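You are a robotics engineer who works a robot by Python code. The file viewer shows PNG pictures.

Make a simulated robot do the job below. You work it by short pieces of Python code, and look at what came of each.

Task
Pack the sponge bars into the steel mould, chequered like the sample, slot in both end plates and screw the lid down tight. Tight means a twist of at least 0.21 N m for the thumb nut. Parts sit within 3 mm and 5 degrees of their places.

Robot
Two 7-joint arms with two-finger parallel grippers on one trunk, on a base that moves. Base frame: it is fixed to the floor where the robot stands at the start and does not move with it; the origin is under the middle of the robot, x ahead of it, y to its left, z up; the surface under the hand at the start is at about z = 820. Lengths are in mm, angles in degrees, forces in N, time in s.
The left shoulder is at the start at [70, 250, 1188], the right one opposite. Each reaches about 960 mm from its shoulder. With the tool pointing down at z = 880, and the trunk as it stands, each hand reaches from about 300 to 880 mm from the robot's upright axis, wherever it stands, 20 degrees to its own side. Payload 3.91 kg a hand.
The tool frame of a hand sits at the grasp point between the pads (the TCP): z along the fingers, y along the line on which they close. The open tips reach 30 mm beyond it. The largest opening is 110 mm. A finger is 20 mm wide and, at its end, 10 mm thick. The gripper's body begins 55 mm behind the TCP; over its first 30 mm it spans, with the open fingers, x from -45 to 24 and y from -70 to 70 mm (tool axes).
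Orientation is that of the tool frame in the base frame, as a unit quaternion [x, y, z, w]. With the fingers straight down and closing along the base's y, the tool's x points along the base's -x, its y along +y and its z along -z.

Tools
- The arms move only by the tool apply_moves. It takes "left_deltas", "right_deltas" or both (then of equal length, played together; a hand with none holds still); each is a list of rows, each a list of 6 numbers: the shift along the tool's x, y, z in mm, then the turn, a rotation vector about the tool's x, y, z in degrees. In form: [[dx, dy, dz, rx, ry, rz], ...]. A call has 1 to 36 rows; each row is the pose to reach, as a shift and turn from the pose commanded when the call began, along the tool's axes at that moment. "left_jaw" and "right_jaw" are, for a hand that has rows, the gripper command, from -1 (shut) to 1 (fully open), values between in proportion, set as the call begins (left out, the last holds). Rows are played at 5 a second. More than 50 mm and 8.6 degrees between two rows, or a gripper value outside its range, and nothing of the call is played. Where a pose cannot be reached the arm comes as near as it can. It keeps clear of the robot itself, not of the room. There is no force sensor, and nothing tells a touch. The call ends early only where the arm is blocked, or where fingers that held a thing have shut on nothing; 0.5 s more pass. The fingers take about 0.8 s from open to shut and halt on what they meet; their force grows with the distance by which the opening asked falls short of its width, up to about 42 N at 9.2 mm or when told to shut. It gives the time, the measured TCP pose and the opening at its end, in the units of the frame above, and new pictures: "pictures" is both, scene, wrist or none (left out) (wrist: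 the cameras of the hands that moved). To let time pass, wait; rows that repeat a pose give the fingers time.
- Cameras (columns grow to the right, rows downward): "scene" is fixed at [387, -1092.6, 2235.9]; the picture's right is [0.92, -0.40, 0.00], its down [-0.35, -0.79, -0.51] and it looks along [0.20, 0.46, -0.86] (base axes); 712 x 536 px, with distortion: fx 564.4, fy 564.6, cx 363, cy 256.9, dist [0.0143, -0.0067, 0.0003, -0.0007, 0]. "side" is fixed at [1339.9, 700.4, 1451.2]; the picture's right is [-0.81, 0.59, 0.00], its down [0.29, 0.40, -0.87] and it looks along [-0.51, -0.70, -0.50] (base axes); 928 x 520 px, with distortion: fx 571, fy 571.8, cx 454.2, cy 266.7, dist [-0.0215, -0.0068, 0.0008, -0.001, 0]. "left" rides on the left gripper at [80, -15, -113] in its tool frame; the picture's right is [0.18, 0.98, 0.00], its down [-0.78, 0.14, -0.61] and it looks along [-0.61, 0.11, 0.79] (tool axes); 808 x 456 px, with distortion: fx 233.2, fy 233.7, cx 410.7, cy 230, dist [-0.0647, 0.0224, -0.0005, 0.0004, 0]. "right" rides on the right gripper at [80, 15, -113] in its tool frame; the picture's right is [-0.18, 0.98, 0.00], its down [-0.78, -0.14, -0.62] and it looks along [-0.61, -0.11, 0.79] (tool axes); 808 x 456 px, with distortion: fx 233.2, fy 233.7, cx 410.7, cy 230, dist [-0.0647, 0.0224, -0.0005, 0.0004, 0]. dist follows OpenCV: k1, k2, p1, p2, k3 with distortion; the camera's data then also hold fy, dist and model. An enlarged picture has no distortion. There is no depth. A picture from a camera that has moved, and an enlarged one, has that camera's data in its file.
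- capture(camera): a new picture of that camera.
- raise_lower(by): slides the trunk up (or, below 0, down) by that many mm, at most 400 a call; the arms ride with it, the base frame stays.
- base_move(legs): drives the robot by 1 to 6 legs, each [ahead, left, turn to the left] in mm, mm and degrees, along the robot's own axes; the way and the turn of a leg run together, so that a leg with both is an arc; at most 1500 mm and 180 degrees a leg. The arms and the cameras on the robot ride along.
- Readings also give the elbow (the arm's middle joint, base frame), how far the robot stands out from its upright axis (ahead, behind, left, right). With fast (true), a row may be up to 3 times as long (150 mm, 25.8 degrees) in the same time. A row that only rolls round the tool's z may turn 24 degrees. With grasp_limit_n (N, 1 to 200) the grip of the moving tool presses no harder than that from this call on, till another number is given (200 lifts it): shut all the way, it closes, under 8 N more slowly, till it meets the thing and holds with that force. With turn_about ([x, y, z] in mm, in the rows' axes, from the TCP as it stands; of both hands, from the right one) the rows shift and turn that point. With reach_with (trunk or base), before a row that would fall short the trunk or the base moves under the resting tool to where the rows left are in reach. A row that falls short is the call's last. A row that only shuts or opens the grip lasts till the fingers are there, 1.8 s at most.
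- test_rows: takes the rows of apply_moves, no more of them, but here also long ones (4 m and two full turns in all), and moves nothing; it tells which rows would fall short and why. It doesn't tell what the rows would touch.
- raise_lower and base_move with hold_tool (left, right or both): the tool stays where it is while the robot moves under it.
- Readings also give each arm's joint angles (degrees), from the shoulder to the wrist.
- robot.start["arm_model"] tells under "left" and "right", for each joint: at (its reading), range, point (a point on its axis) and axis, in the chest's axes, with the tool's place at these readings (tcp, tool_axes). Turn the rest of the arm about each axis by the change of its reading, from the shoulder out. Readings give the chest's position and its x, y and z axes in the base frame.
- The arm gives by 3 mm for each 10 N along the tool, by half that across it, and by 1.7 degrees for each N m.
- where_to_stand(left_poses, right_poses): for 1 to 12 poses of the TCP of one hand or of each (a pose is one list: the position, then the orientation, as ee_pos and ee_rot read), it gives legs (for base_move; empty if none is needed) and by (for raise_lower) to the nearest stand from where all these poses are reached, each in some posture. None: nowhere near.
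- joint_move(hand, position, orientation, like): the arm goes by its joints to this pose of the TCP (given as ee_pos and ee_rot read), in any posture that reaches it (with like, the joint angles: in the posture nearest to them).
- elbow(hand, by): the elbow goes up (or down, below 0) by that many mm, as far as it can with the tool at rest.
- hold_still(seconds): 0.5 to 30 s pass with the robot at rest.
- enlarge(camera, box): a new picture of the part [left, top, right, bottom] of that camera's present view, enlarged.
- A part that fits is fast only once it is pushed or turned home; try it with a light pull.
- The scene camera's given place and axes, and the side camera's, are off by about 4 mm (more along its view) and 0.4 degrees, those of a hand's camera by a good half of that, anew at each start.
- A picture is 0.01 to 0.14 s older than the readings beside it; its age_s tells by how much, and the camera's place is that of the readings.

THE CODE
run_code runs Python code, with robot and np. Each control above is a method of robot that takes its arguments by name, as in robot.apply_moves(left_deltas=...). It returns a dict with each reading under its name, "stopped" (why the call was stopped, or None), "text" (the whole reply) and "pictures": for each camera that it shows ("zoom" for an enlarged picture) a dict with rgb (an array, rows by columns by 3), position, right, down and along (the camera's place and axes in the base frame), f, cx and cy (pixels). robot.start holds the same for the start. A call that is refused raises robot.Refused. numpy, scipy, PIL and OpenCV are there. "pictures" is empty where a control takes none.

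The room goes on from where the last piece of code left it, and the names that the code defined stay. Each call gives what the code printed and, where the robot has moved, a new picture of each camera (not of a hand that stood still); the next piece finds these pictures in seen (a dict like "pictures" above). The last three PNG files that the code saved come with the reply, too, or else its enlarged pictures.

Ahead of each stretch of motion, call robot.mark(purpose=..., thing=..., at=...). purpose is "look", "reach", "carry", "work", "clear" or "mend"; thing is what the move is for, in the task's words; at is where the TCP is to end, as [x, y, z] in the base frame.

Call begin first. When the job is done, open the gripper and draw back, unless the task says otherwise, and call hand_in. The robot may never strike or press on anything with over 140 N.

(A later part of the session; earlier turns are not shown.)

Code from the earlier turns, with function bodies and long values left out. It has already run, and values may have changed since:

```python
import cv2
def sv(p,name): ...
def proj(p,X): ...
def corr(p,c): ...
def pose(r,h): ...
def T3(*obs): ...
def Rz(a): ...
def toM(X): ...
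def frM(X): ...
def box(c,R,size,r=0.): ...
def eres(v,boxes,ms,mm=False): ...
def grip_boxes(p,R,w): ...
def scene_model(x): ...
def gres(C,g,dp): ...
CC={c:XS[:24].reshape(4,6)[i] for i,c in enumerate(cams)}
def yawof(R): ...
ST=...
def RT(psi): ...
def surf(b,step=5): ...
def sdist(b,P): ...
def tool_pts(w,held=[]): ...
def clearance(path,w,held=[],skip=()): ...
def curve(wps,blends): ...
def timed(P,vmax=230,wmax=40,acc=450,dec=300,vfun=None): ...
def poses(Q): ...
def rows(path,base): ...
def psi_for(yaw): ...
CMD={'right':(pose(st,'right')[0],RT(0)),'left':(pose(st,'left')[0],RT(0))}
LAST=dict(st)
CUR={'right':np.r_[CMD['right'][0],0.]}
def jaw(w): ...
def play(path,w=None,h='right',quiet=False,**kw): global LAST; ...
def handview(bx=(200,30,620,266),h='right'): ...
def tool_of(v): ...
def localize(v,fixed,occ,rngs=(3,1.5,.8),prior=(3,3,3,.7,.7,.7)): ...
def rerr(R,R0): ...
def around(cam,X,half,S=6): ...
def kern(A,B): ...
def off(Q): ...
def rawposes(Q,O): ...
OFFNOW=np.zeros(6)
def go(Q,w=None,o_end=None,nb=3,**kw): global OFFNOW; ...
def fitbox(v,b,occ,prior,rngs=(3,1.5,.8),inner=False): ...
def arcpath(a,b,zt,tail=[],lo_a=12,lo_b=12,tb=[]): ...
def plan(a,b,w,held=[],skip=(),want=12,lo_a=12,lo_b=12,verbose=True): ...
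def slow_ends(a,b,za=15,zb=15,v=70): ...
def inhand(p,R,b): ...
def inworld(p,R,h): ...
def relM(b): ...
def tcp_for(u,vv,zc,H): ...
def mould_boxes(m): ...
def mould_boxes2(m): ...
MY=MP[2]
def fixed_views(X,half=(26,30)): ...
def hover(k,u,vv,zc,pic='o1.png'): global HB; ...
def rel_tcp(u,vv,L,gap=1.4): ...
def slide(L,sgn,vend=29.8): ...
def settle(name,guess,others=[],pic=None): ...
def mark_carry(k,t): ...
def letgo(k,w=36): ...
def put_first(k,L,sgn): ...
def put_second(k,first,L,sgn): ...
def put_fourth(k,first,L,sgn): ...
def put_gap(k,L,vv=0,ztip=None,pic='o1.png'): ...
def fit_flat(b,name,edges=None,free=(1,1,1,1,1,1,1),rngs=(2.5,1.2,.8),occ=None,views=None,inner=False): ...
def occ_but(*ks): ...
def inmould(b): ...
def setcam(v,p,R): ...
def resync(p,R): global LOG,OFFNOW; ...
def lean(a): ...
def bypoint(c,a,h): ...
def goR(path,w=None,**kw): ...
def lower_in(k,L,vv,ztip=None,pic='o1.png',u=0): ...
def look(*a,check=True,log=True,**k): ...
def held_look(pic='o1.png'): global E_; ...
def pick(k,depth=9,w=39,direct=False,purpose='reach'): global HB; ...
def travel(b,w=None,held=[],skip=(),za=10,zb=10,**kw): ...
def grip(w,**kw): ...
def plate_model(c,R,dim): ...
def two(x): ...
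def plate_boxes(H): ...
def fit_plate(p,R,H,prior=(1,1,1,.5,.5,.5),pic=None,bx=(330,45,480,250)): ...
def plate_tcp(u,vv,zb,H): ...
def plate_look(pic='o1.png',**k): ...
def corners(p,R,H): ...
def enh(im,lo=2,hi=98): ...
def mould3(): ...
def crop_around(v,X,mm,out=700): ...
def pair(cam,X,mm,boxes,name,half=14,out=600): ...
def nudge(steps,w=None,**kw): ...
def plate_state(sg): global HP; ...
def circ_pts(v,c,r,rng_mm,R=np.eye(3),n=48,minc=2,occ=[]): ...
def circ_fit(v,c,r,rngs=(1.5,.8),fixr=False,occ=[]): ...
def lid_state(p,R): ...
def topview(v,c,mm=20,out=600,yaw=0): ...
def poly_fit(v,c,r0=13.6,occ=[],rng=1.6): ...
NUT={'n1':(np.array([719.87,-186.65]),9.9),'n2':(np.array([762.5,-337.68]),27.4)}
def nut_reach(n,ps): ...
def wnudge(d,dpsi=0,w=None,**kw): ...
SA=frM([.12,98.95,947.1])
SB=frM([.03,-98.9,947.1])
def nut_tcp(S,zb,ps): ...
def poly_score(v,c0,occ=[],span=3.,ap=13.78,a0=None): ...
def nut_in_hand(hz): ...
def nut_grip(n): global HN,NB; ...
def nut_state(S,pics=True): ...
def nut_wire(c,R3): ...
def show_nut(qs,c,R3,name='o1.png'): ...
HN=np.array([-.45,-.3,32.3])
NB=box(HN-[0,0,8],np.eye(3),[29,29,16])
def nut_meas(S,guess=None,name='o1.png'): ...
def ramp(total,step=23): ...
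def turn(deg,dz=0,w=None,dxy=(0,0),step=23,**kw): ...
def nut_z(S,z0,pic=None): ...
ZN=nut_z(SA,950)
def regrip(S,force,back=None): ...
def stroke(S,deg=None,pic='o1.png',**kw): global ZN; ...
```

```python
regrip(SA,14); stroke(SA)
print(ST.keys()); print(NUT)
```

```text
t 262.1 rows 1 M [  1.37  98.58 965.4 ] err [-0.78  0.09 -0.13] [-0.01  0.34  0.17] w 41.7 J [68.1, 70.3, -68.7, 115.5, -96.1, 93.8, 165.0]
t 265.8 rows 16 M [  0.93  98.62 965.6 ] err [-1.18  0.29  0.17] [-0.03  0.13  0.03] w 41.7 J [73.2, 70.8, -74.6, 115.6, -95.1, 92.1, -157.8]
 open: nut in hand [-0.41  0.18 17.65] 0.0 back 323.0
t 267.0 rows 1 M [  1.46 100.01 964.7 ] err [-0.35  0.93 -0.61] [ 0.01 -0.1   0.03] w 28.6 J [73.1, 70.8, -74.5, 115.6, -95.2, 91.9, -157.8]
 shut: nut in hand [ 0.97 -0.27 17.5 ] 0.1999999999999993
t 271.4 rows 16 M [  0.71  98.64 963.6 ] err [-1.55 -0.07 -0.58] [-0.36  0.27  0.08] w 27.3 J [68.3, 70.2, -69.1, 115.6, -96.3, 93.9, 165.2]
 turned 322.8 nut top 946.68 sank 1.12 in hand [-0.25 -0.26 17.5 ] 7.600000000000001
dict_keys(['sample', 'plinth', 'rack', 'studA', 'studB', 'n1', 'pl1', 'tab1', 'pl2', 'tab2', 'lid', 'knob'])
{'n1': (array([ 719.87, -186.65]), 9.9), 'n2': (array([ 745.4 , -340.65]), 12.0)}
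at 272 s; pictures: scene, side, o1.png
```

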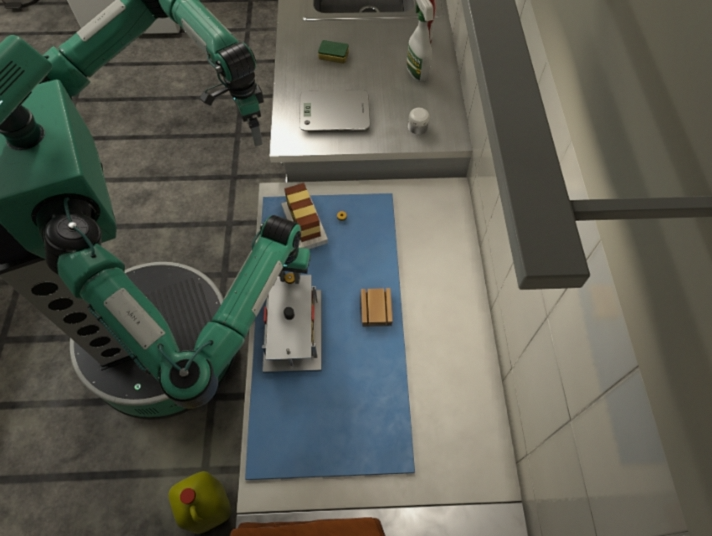

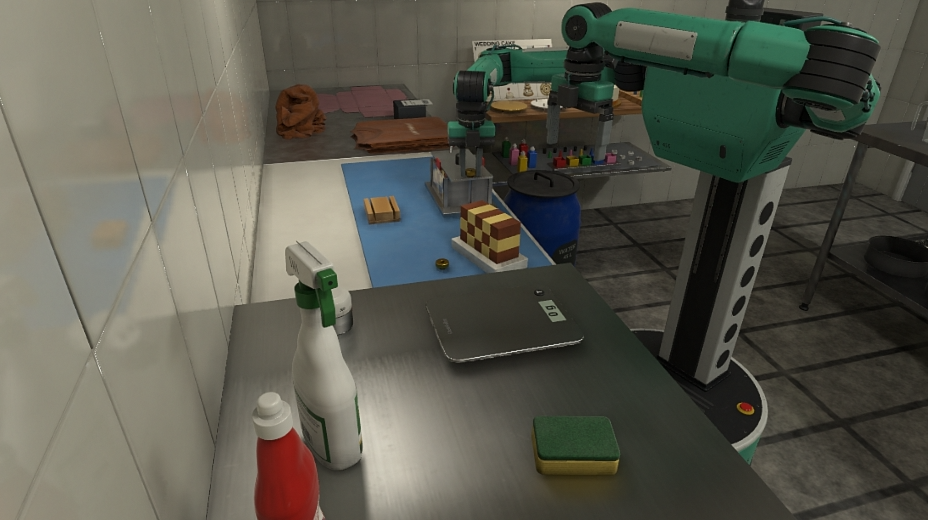

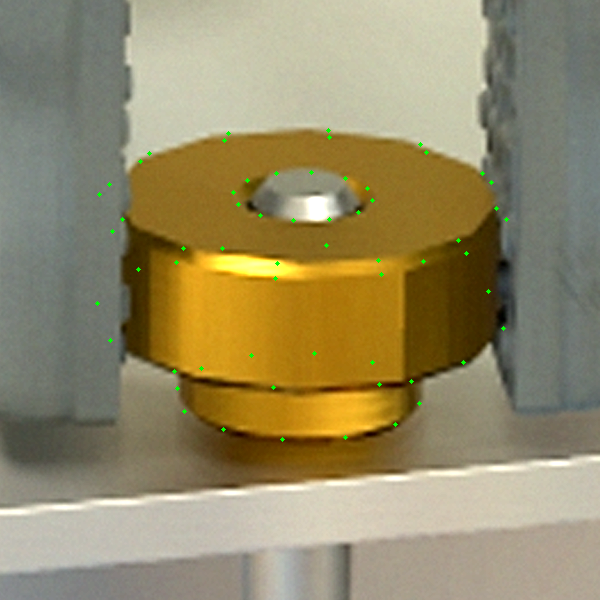

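```python
ZA=ZN; PSA=CUR['right'][3]; FLA=7.6
ST['nutA']=box(np.r_[SA[:2],ZA-8],Rz(MY),[30,30,16])
q=corr(around('side',frM([0,60,925]),75),CC['side']); BASE_SIDE=q; sv(q,'o1.png')
print(CUR, pose(LAST,'right')[0], ST['lid'])
for ps in(-170.1,-140.1,-110.1,-80.1):
    b=np.r_[NUT['n1'][0],860.5,ps]; a=CUR['right']
    try:
        P=plan(a,b,42,[],(),lo_a=26,lo_b=22); Q=timed(P,vfun=slow_ends(a,b,10,10)); print(ps,len(Q),robot.test_rows(right_deltas=rows(rawposes(Q,off(Q)),CMD['right']))['text'][:400])
    except Exception as ex: print(ps,ex)
```

```text
{'right': array([ 498.66, -380.95,  963.85, -301.1 ])} [ 497.3 -381.2  963.6] {'c': array([ 460.08, -473.55,  927.53]), 'R': array([[ 0.93,  0.36,  0.01],
       [-0.36,  0.93, -0.  ],
       [-0.01, -0.  ,  1.  ]]), 'h': array([ 54.5 , 113.85,   2.5 ]), 'r': 0.5}
 arc 1015 0 [('nutA', (2.3, 1)), ('lid', (3.9, 0)), ('n1', (4.8, 56)), ('w1', (13.7, 0))]
-170.1 22 every row is in reach
 arc 1015 0 [('n1', (1.2, 57)), ('nutA', (2.3, 1)), ('lid', (3.9, 0)), ('w1', (13.7, 0))]
-140.1 26 every row is in reach
 arc 1015 0 [('nutA', (2.3, 1)), ('n1', (3.4, 60)), ('lid', (3.9, 0)), ('w1', (13.7, 0))]
-110.1 30 every row is in reach
 arc 1015 0 [('nutA', (2.3, 1)), ('lid', (3.9, 0)), ('n1', (5.0, 62)), ('w1', (13.7, 0))]
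-80.1 33 every row is in reach
at 277 s; pictures: scene, side, o1.png
```

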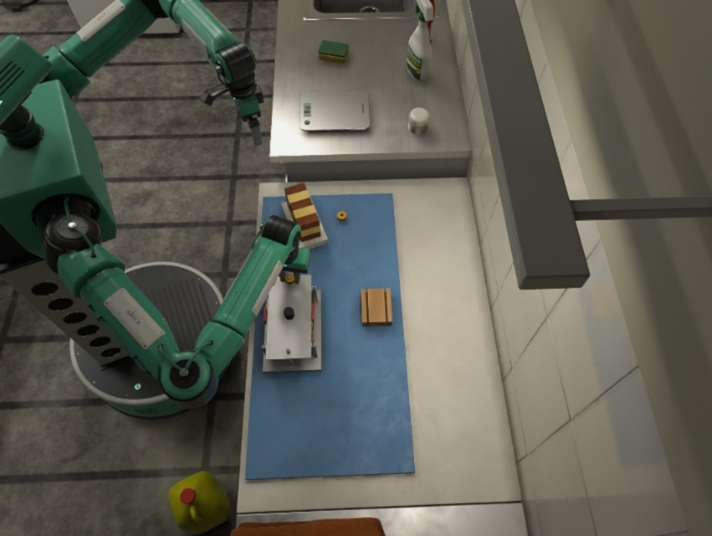

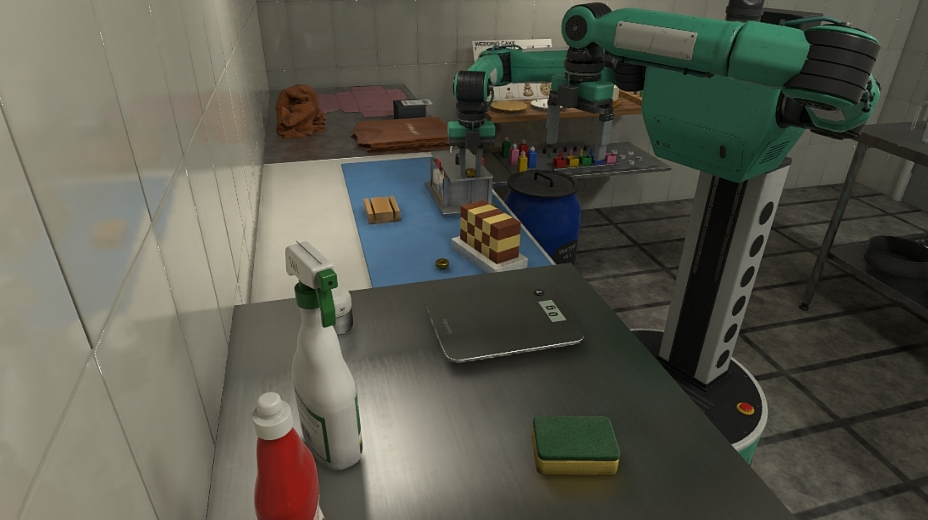

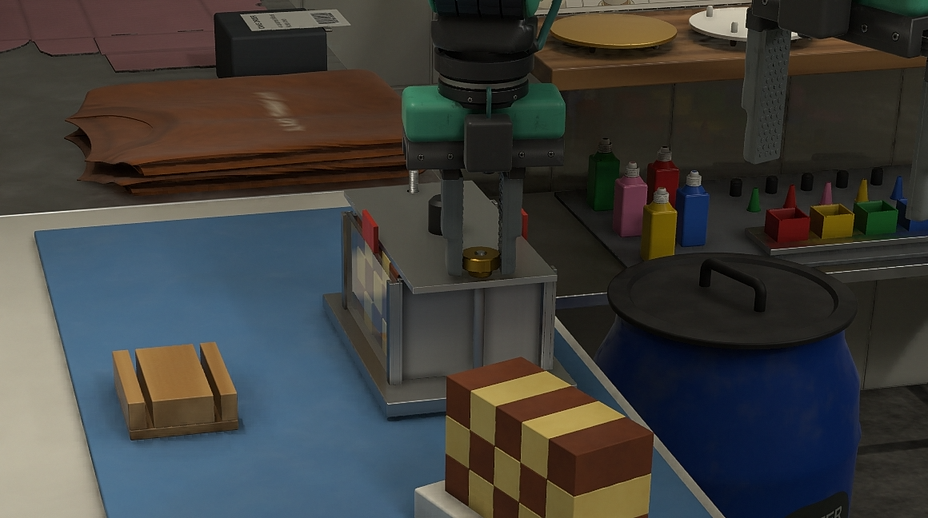

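```python
for ps in(-170.1,-140.1,-110.1):
    print(ps,clearance(poses([np.r_[NUT['n1'][0],860.5,ps]]),42,[],())[:5])
c=dict(clearance(poses([np.r_[NUT['n1'][0],860.5,-140.1]]),42,[],())); assert c.get('sample',(99,))[0]>20
robot.mark(purpose='clear',thing='thumb nut',at=CUR['right'][:3].round(1).tolist())
grip(42); assert LAST['right_grip_width']>38
c,a,s=nut_in_hand(17.3); FLA=a; print('nut A flats in hand',c,a,'psi',CUR['right'][3])
t=nut_reach('n1',-140.1)
sv(handview((320,140,500,260)),'o1.png')
```

```text
-170.1 [('n1', (4.8, 0)), ('sample', (34.6, 0)), ('plinth', (50.7, 0))]
-140.1 [('n1', (1.2, 0)), ('sample', (24.5, 0)), ('plinth', (37.6, 0))]
-110.1 [('n1', (3.4, 0)), ('sample', (18.5, 0)), ('plinth', (32.7, 0))]
t 277.7 rows 1 M [  1.24 100.57 964.9 ] err [-0.35  1.53  0.72] [-0.26  0.32  0.08] w 42.7 J [68.4, 70.1, -69.0, 115.5, -96.2, 94.0, 164.9]
nut A flats in hand [ 1.73  0.39 17.3 ] 8.2 psi -301.09999999999997
 arc 1015 0 [('n1', (1.2, 57)), ('nutA', (2.3, 1)), ('lid', (3.9, 0)), ('w1', (13.7, 0))]
t 283.3 rows 26 M [137.27 360.48 859.1 ] err [-0.09 -0.51 -2.09] [-0.23  0.17  0.33] w 42.7 J [73.1, 26.3, -80.2, 67.1, -104.6, 86.4, 0.1]
at 283 s; pictures: scene, right, side, o1.png
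```

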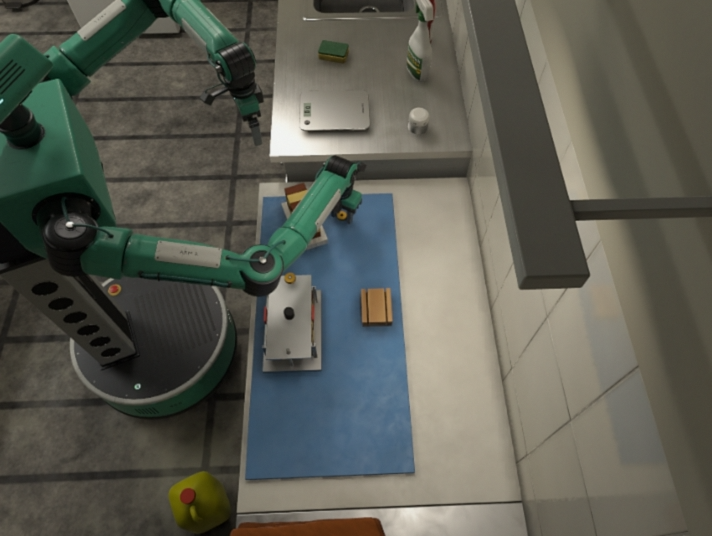

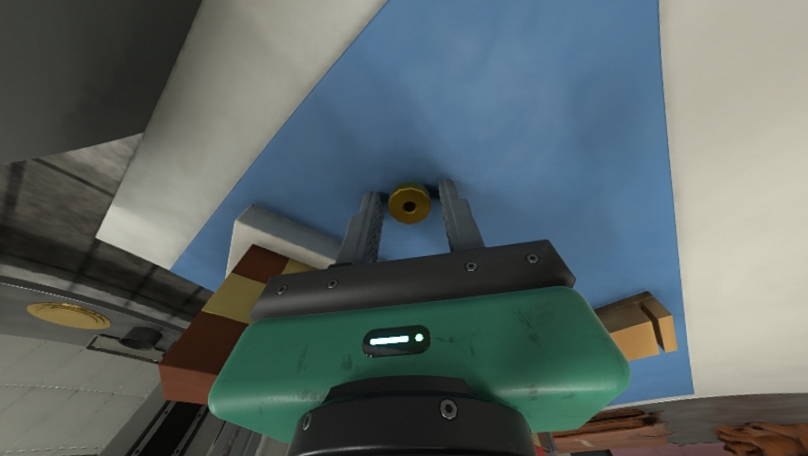

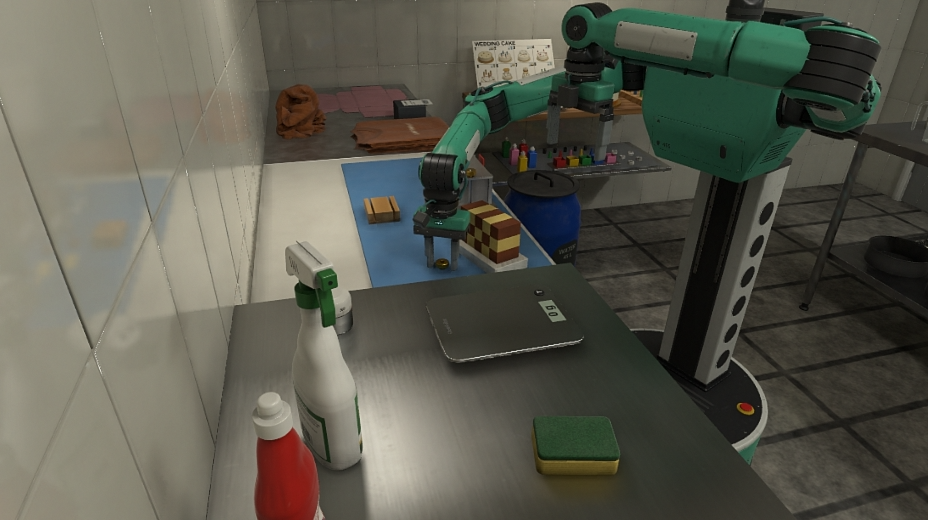

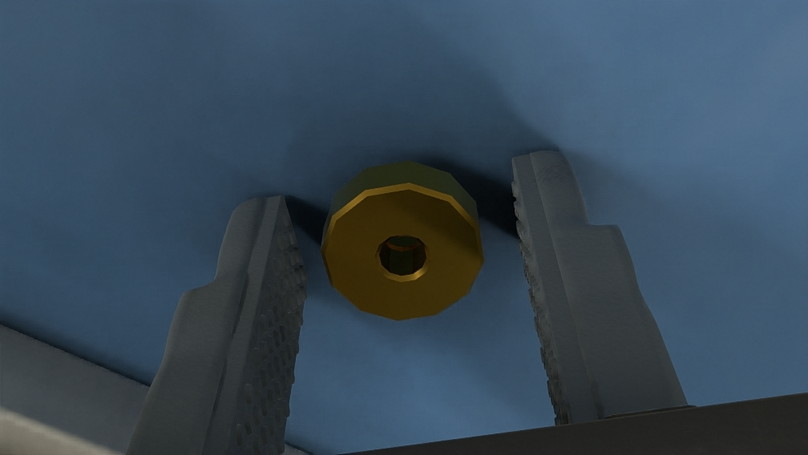

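```python
nut_grip('n1'); print(HN)
sv(handview((320,140,500,260)),'o1.png'); sv(corr(around('side',np.r_[NUT['n1'][0],840],14),CC['side']),'o2.png')
```

```text
look n 274 res 0.05 sd 0.11 miss [-0.26 -1.27 -2.09 -0.26  0.35 -0.33] vs readings [ 0.42  0.31 -0.06] [-0.17 -0.23 -0.57]
[ 0.31 -0.55 15.65] 0.3000000000000007 15.7 centre by [0.08 0.41 1.74]
t 284.0 rows 1 M [136.26 362.77 861.4 ] err [-0.26  1.58 -1.53] [-0.27  0.28  0.18] w 27.1 J [73.3, 26.2, -80.2, 67.2, -104.5, 86.7, 0.2]
 look n 279 res 0.07 sd 0.11 miss [-0.08 -0.92 -1.57 -0.15  0.73  0.18] vs readings [ 0.63 -1.75 -0.57] [-0.02  0.05  0.09]
[-0.3  -0.37 17.76] 9.600000000000001 14.8
[-0.3  -0.37 33.76]
at 284 s; pictures: scene, right, side, o1.png, o2.png
```

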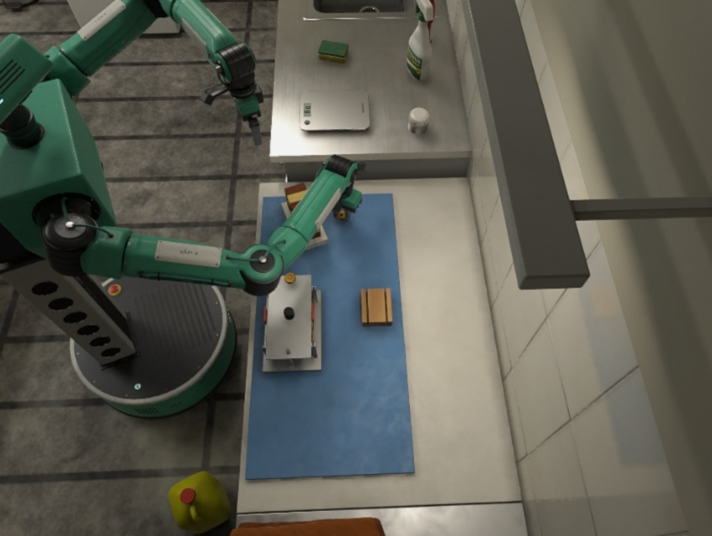

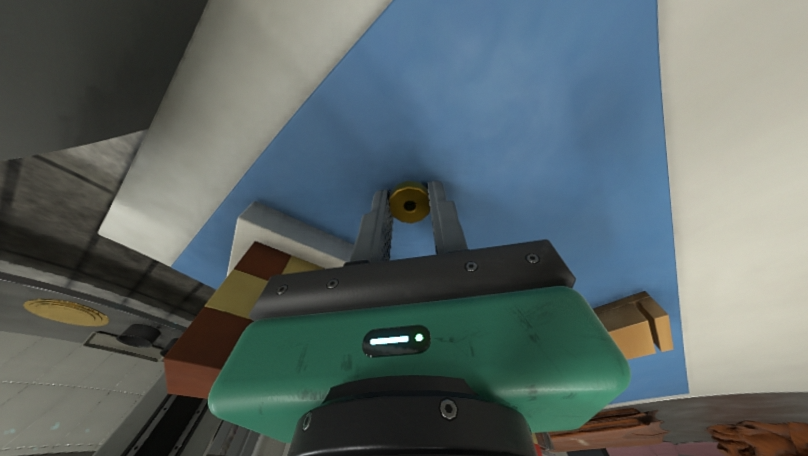

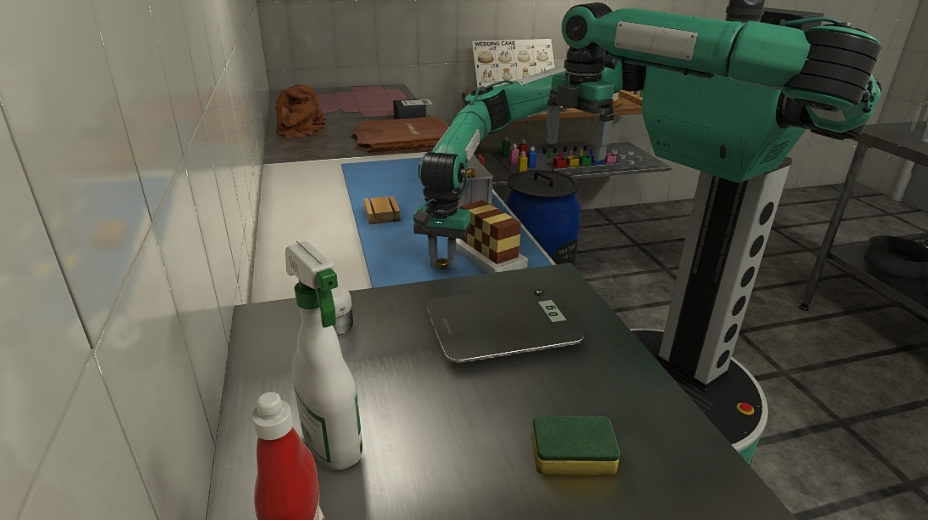

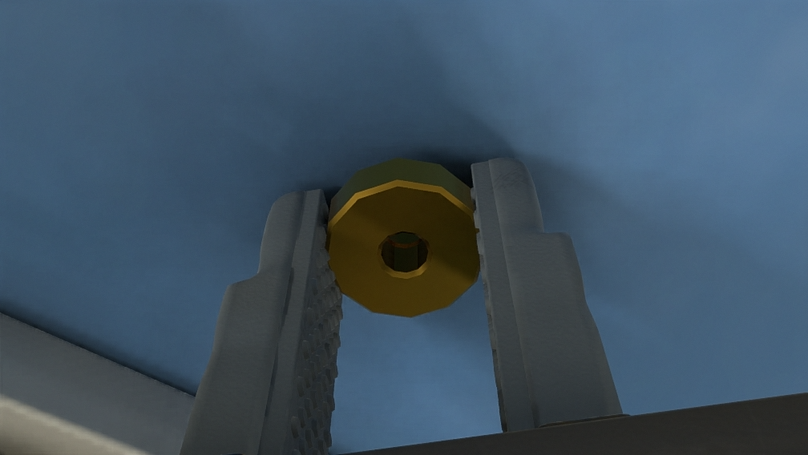

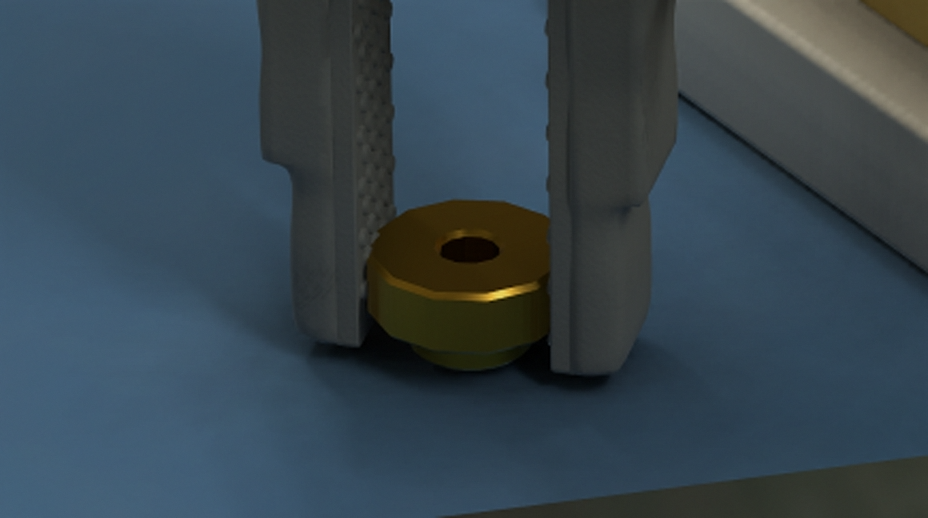

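```python
del ST['n1']
t=nut_tcp(SB,951.5,-5)
robot.mark(purpose='carry',thing='thumb nut',at=nut_tcp(SB,934.9,-5)[:3].round(1).tolist())
travel(t,held=[NB],lo_b=6,want=14,zb=4)
print(nut_in_hand(17.76))
p,R,qs=nut_state(SB)
p,R,c,a=nut_meas(SB,name='o2.png')
```

```text
arc 1016 0 [('studB', (6.7, 74)), ('knob', (23.5, 64)), ('lid', (23.7, 74)), ('sample', (24.6, 2))]
t 289.3 rows 25 M [ -1.27 -98.59 986.5 ] err [-0.99  0.52  0.95] [ 0.06  0.14 -0.23] w 27.1 J [72.0, 94.4, -74.3, 111.0, -89.5, 87.4, -157.9]
(array([-0.44, -0.32, 17.76]), np.float64(9.5), np.float64(15.8))
 look n 488 res 0.23 sd 0.08 miss [-0.95  0.89  0.66  0.2  -0.08 -0.25] vs readings [0.01 0.39 0.36] [ 0.07 -0.42  0.02]
 nut bottom by hand cam [-1.21  0.6   5.06] z 952.16 [ 0.2  -0.08 -0.25]
 look n 490 res 0.23 sd 0.08 miss [-0.95  0.88  0.66  0.2  -0.08 -0.25] vs readings [0.01 0.39 0.36] [ 0.07 -0.42  0.02]
 nut top [-1.39  0.58 21.56] z 968.66 flats 4.1 tcp z 985.92 wanted 985.26 rot [ 0.2  -0.08 -0.25]
at 289 s; pictures: scene, right, side, o1.png, o2.png
```

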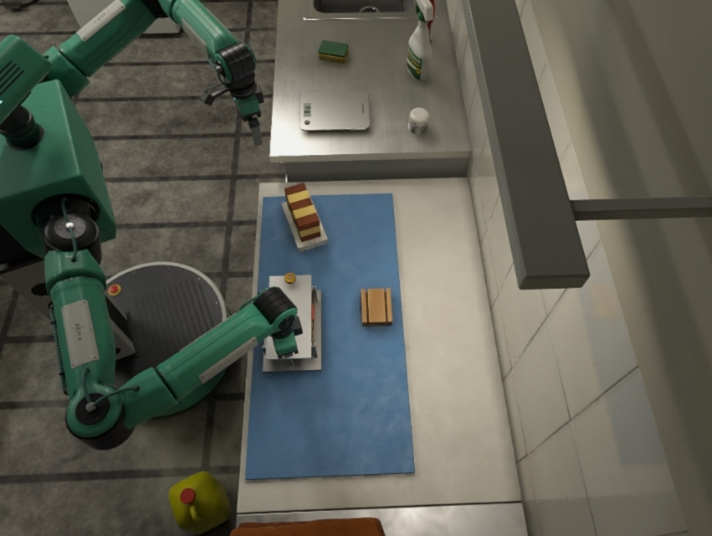

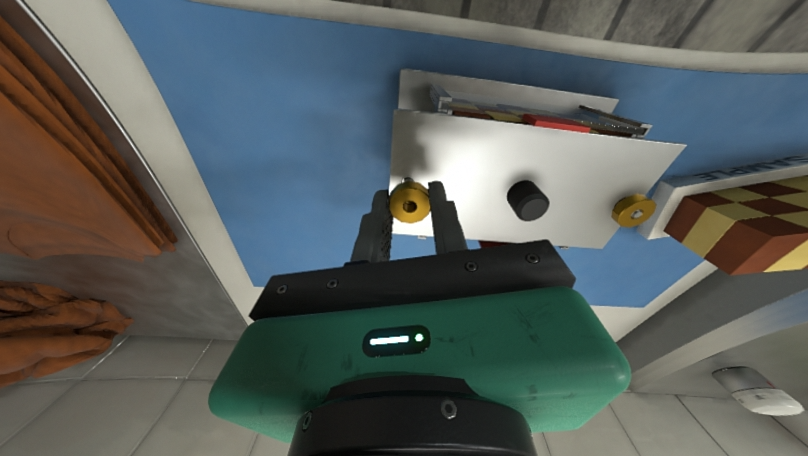

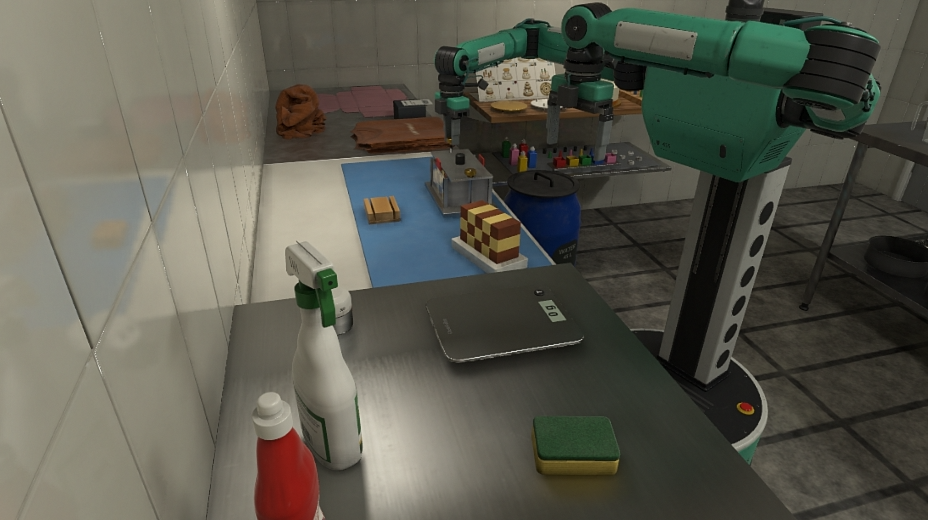

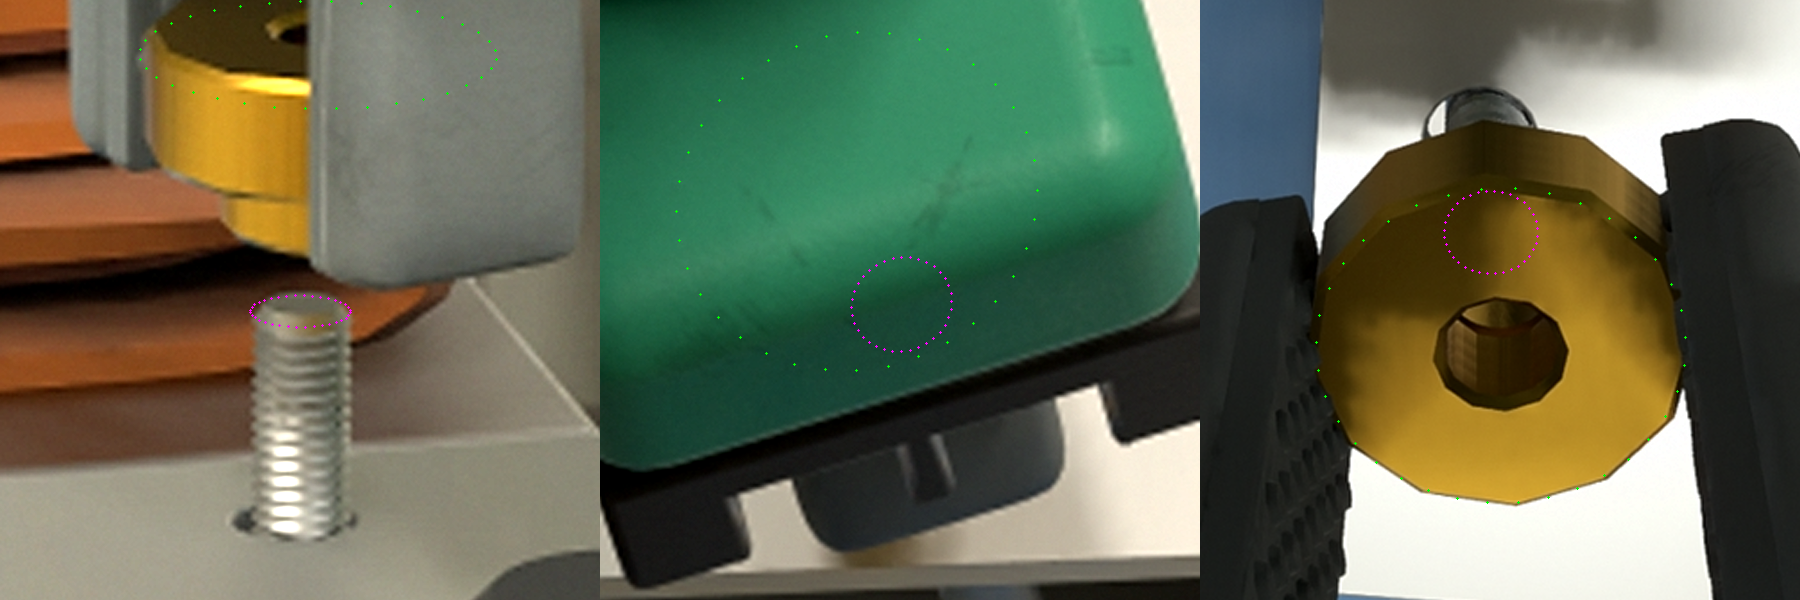

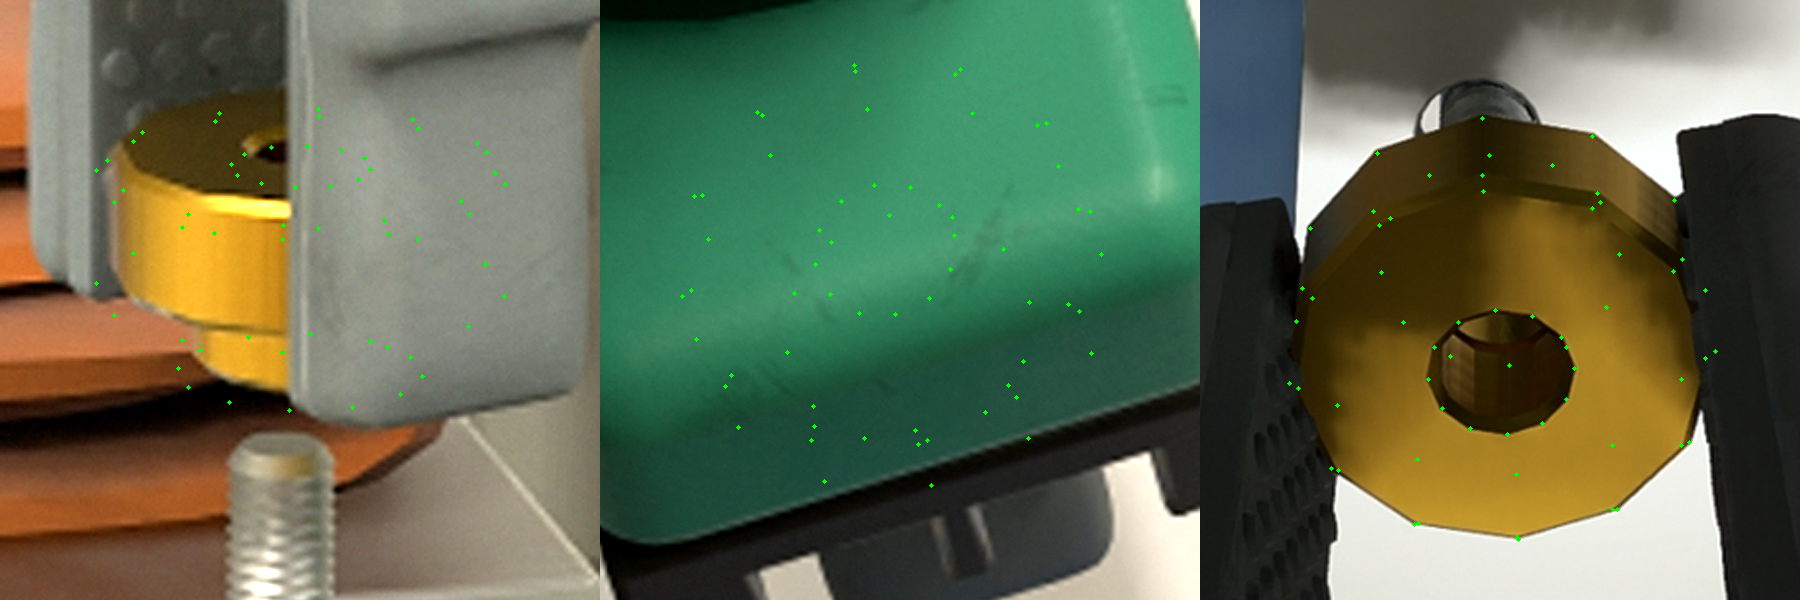

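```python
g=c+Rz(MY)@np.array([-.8,0,0])+[0,0,1.35]
p,R,c,a=nut_meas(SB,guess=g,name='o2.png'); print(R.T@(c-p))
```

```text
look n 487 res 0.24 sd 0.08 miss [-0.95  0.91  0.67  0.2  -0.08 -0.25] vs readings [0.01 0.41 0.36] [ 0.07 -0.42  0.02]
 nut top [-2.25  0.39 22.91] z 970.01 flats 3.9 tcp z 985.93 wanted 985.26 rot [ 0.2  -0.08 -0.25]
[ 0.73 -0.24 15.91]
at 289 s; pictures: o2.png
```

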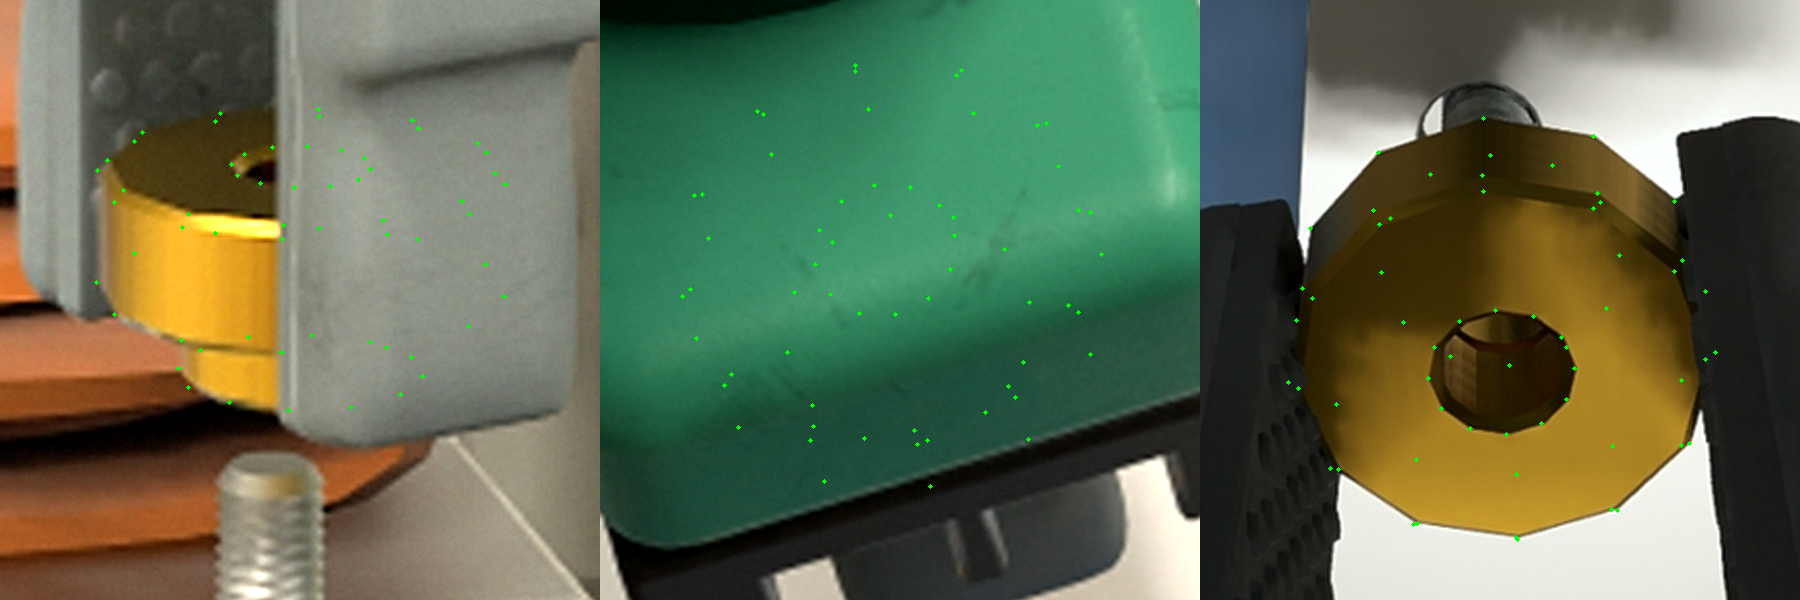

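```python
HN=np.array([.5,-.26,32.2]); NB=box(HN-[0,0,8],np.eye(3),[29,29,16])
nudge([(2.3,-.4,-3,0),(2.3,-.4,-6,0),(2.3,-.4,-8.5,0)])
p,R,c,a=nut_meas(SB,guess=np.r_[SB[:2],961.5],name='o2.png'); print(R.T@(c-p))
```

```text
t 290.3 rows 3 M [  1.32 -98.33 977.1 ] err [-0.48  1.03  0.05] [ 0.06  0.14 -0.23] w 27.1 J [71.2, 93.9, -74.9, 110.4, -90.1, 86.1, -158.0]
 look n 449 res 0.25 sd 0.07 miss [-0.89  0.41 -1.6   0.18 -0.04 -0.31] vs readings [-0.67 -0.09 -1.26] [ 0.05 -0.37 -0.04]
 nut top [-1.47 -0.28 14.4 ] z 961.5 flats 4.0 tcp z 975.16 wanted 976.76 rot [ 0.18 -0.04 -0.31]
[ 2.36  0.42 13.66]
at 291 s; pictures: scene, right, side, o2.png
```

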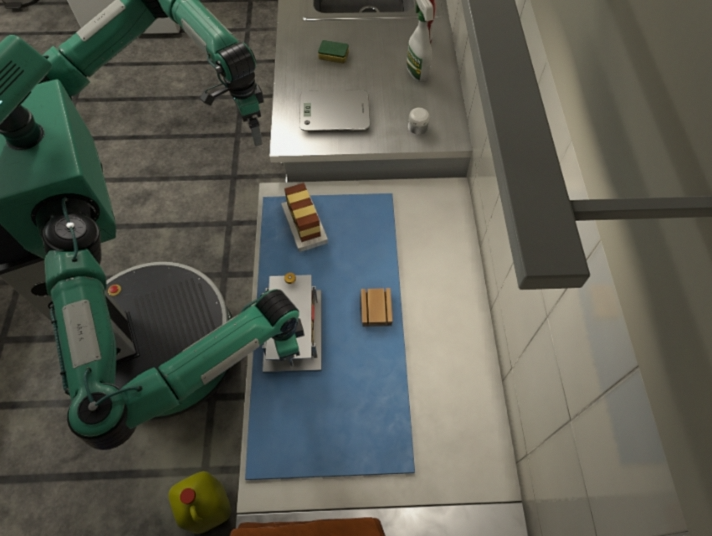

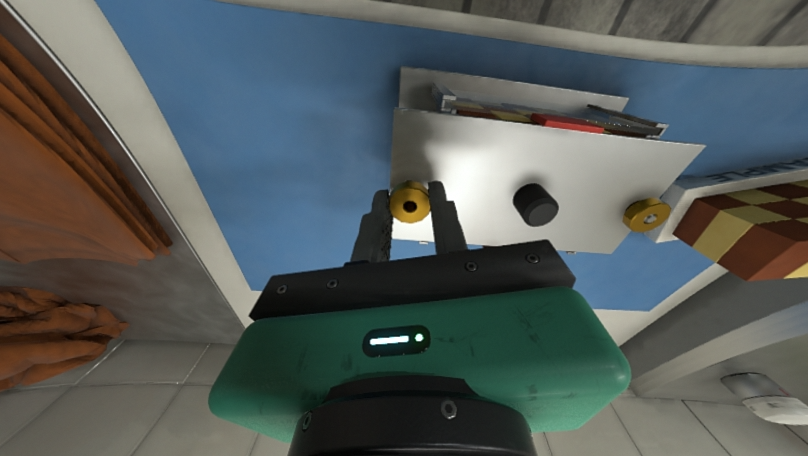

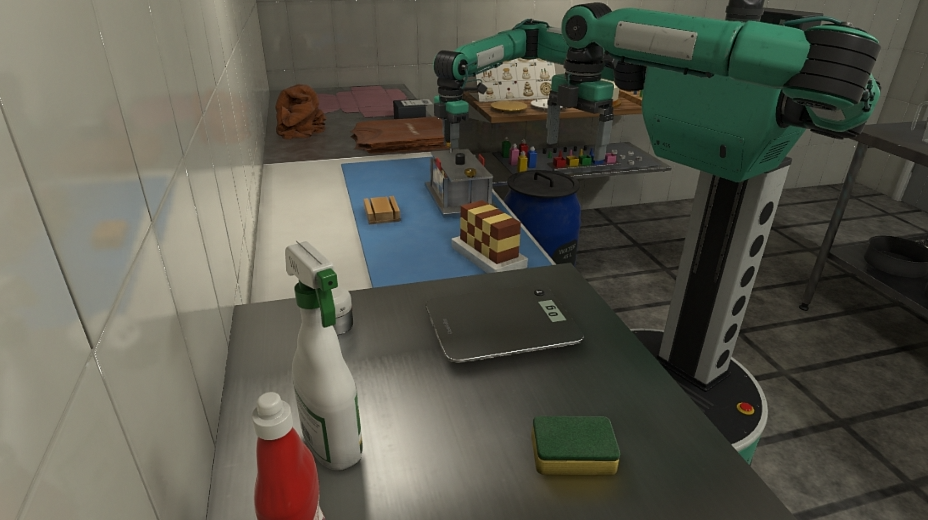

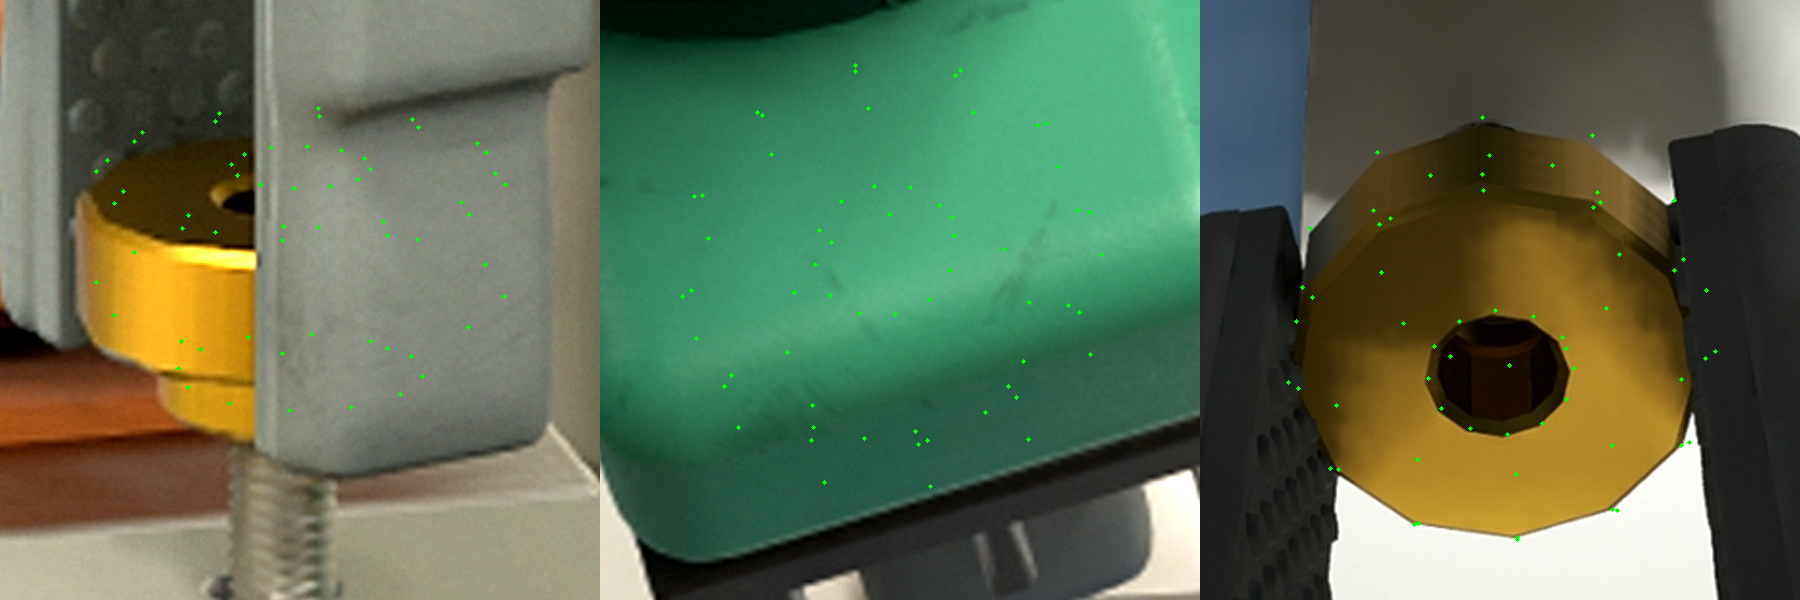

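```python
p,R,c,a=nut_meas(SB,guess=np.r_[SB[:2],959.2],name='o1.png'); print(R.T@(c-p))
d=toM(SB)-toM(c); d=np.clip(d[:2],-.5,.5)
nudge([(d[0],d[1],-4,0),(d[0],d[1],-7.5,0),(d[0],d[1],-10.3,0)])
p,R,c,a=nut_meas(SB,guess=np.r_[SB[:2],950.9],name='o2.png'); print(R.T@(c-p))
```

```text
look n 451 res 0.25 sd 0.08 miss [-0.9   0.58 -1.39  0.18 -0.05 -0.32] vs readings [-0.69  0.02 -1.16] [ 0.05 -0.39 -0.04]
 nut top [ 0.39 -0.27 12.1 ] z 959.2 flats 3.9 tcp z 975.37 wanted 976.76 rot [ 0.18 -0.05 -0.32]
[ 0.55 -0.26 16.17]
t 292.3 rows 3 M [  1.09 -99.39 967.1 ] err [-0.82 -0.26  0.35] [-0.06  0.03  0.12] w 27.1 J [70.4, 93.9, -75.5, 110.6, -90.7, 84.8, -158.2]
 look n 421 res 0.25 sd 0.11 miss [-1.    0.24 -0.29  0.06 -0.13  0.12] vs readings [-0.24  0.2  -0.05] [ 0.05 -0.36  0.05]
 nut top [-0.55 -0.5   3.8 ] z 950.9 flats 4.4 tcp z 966.17 wanted 966.46 rot [ 0.06 -0.13  0.12]
[ 1.18 -0.2  15.27]
at 294 s; pictures: scene, right, side, o1.png, o2.png
```

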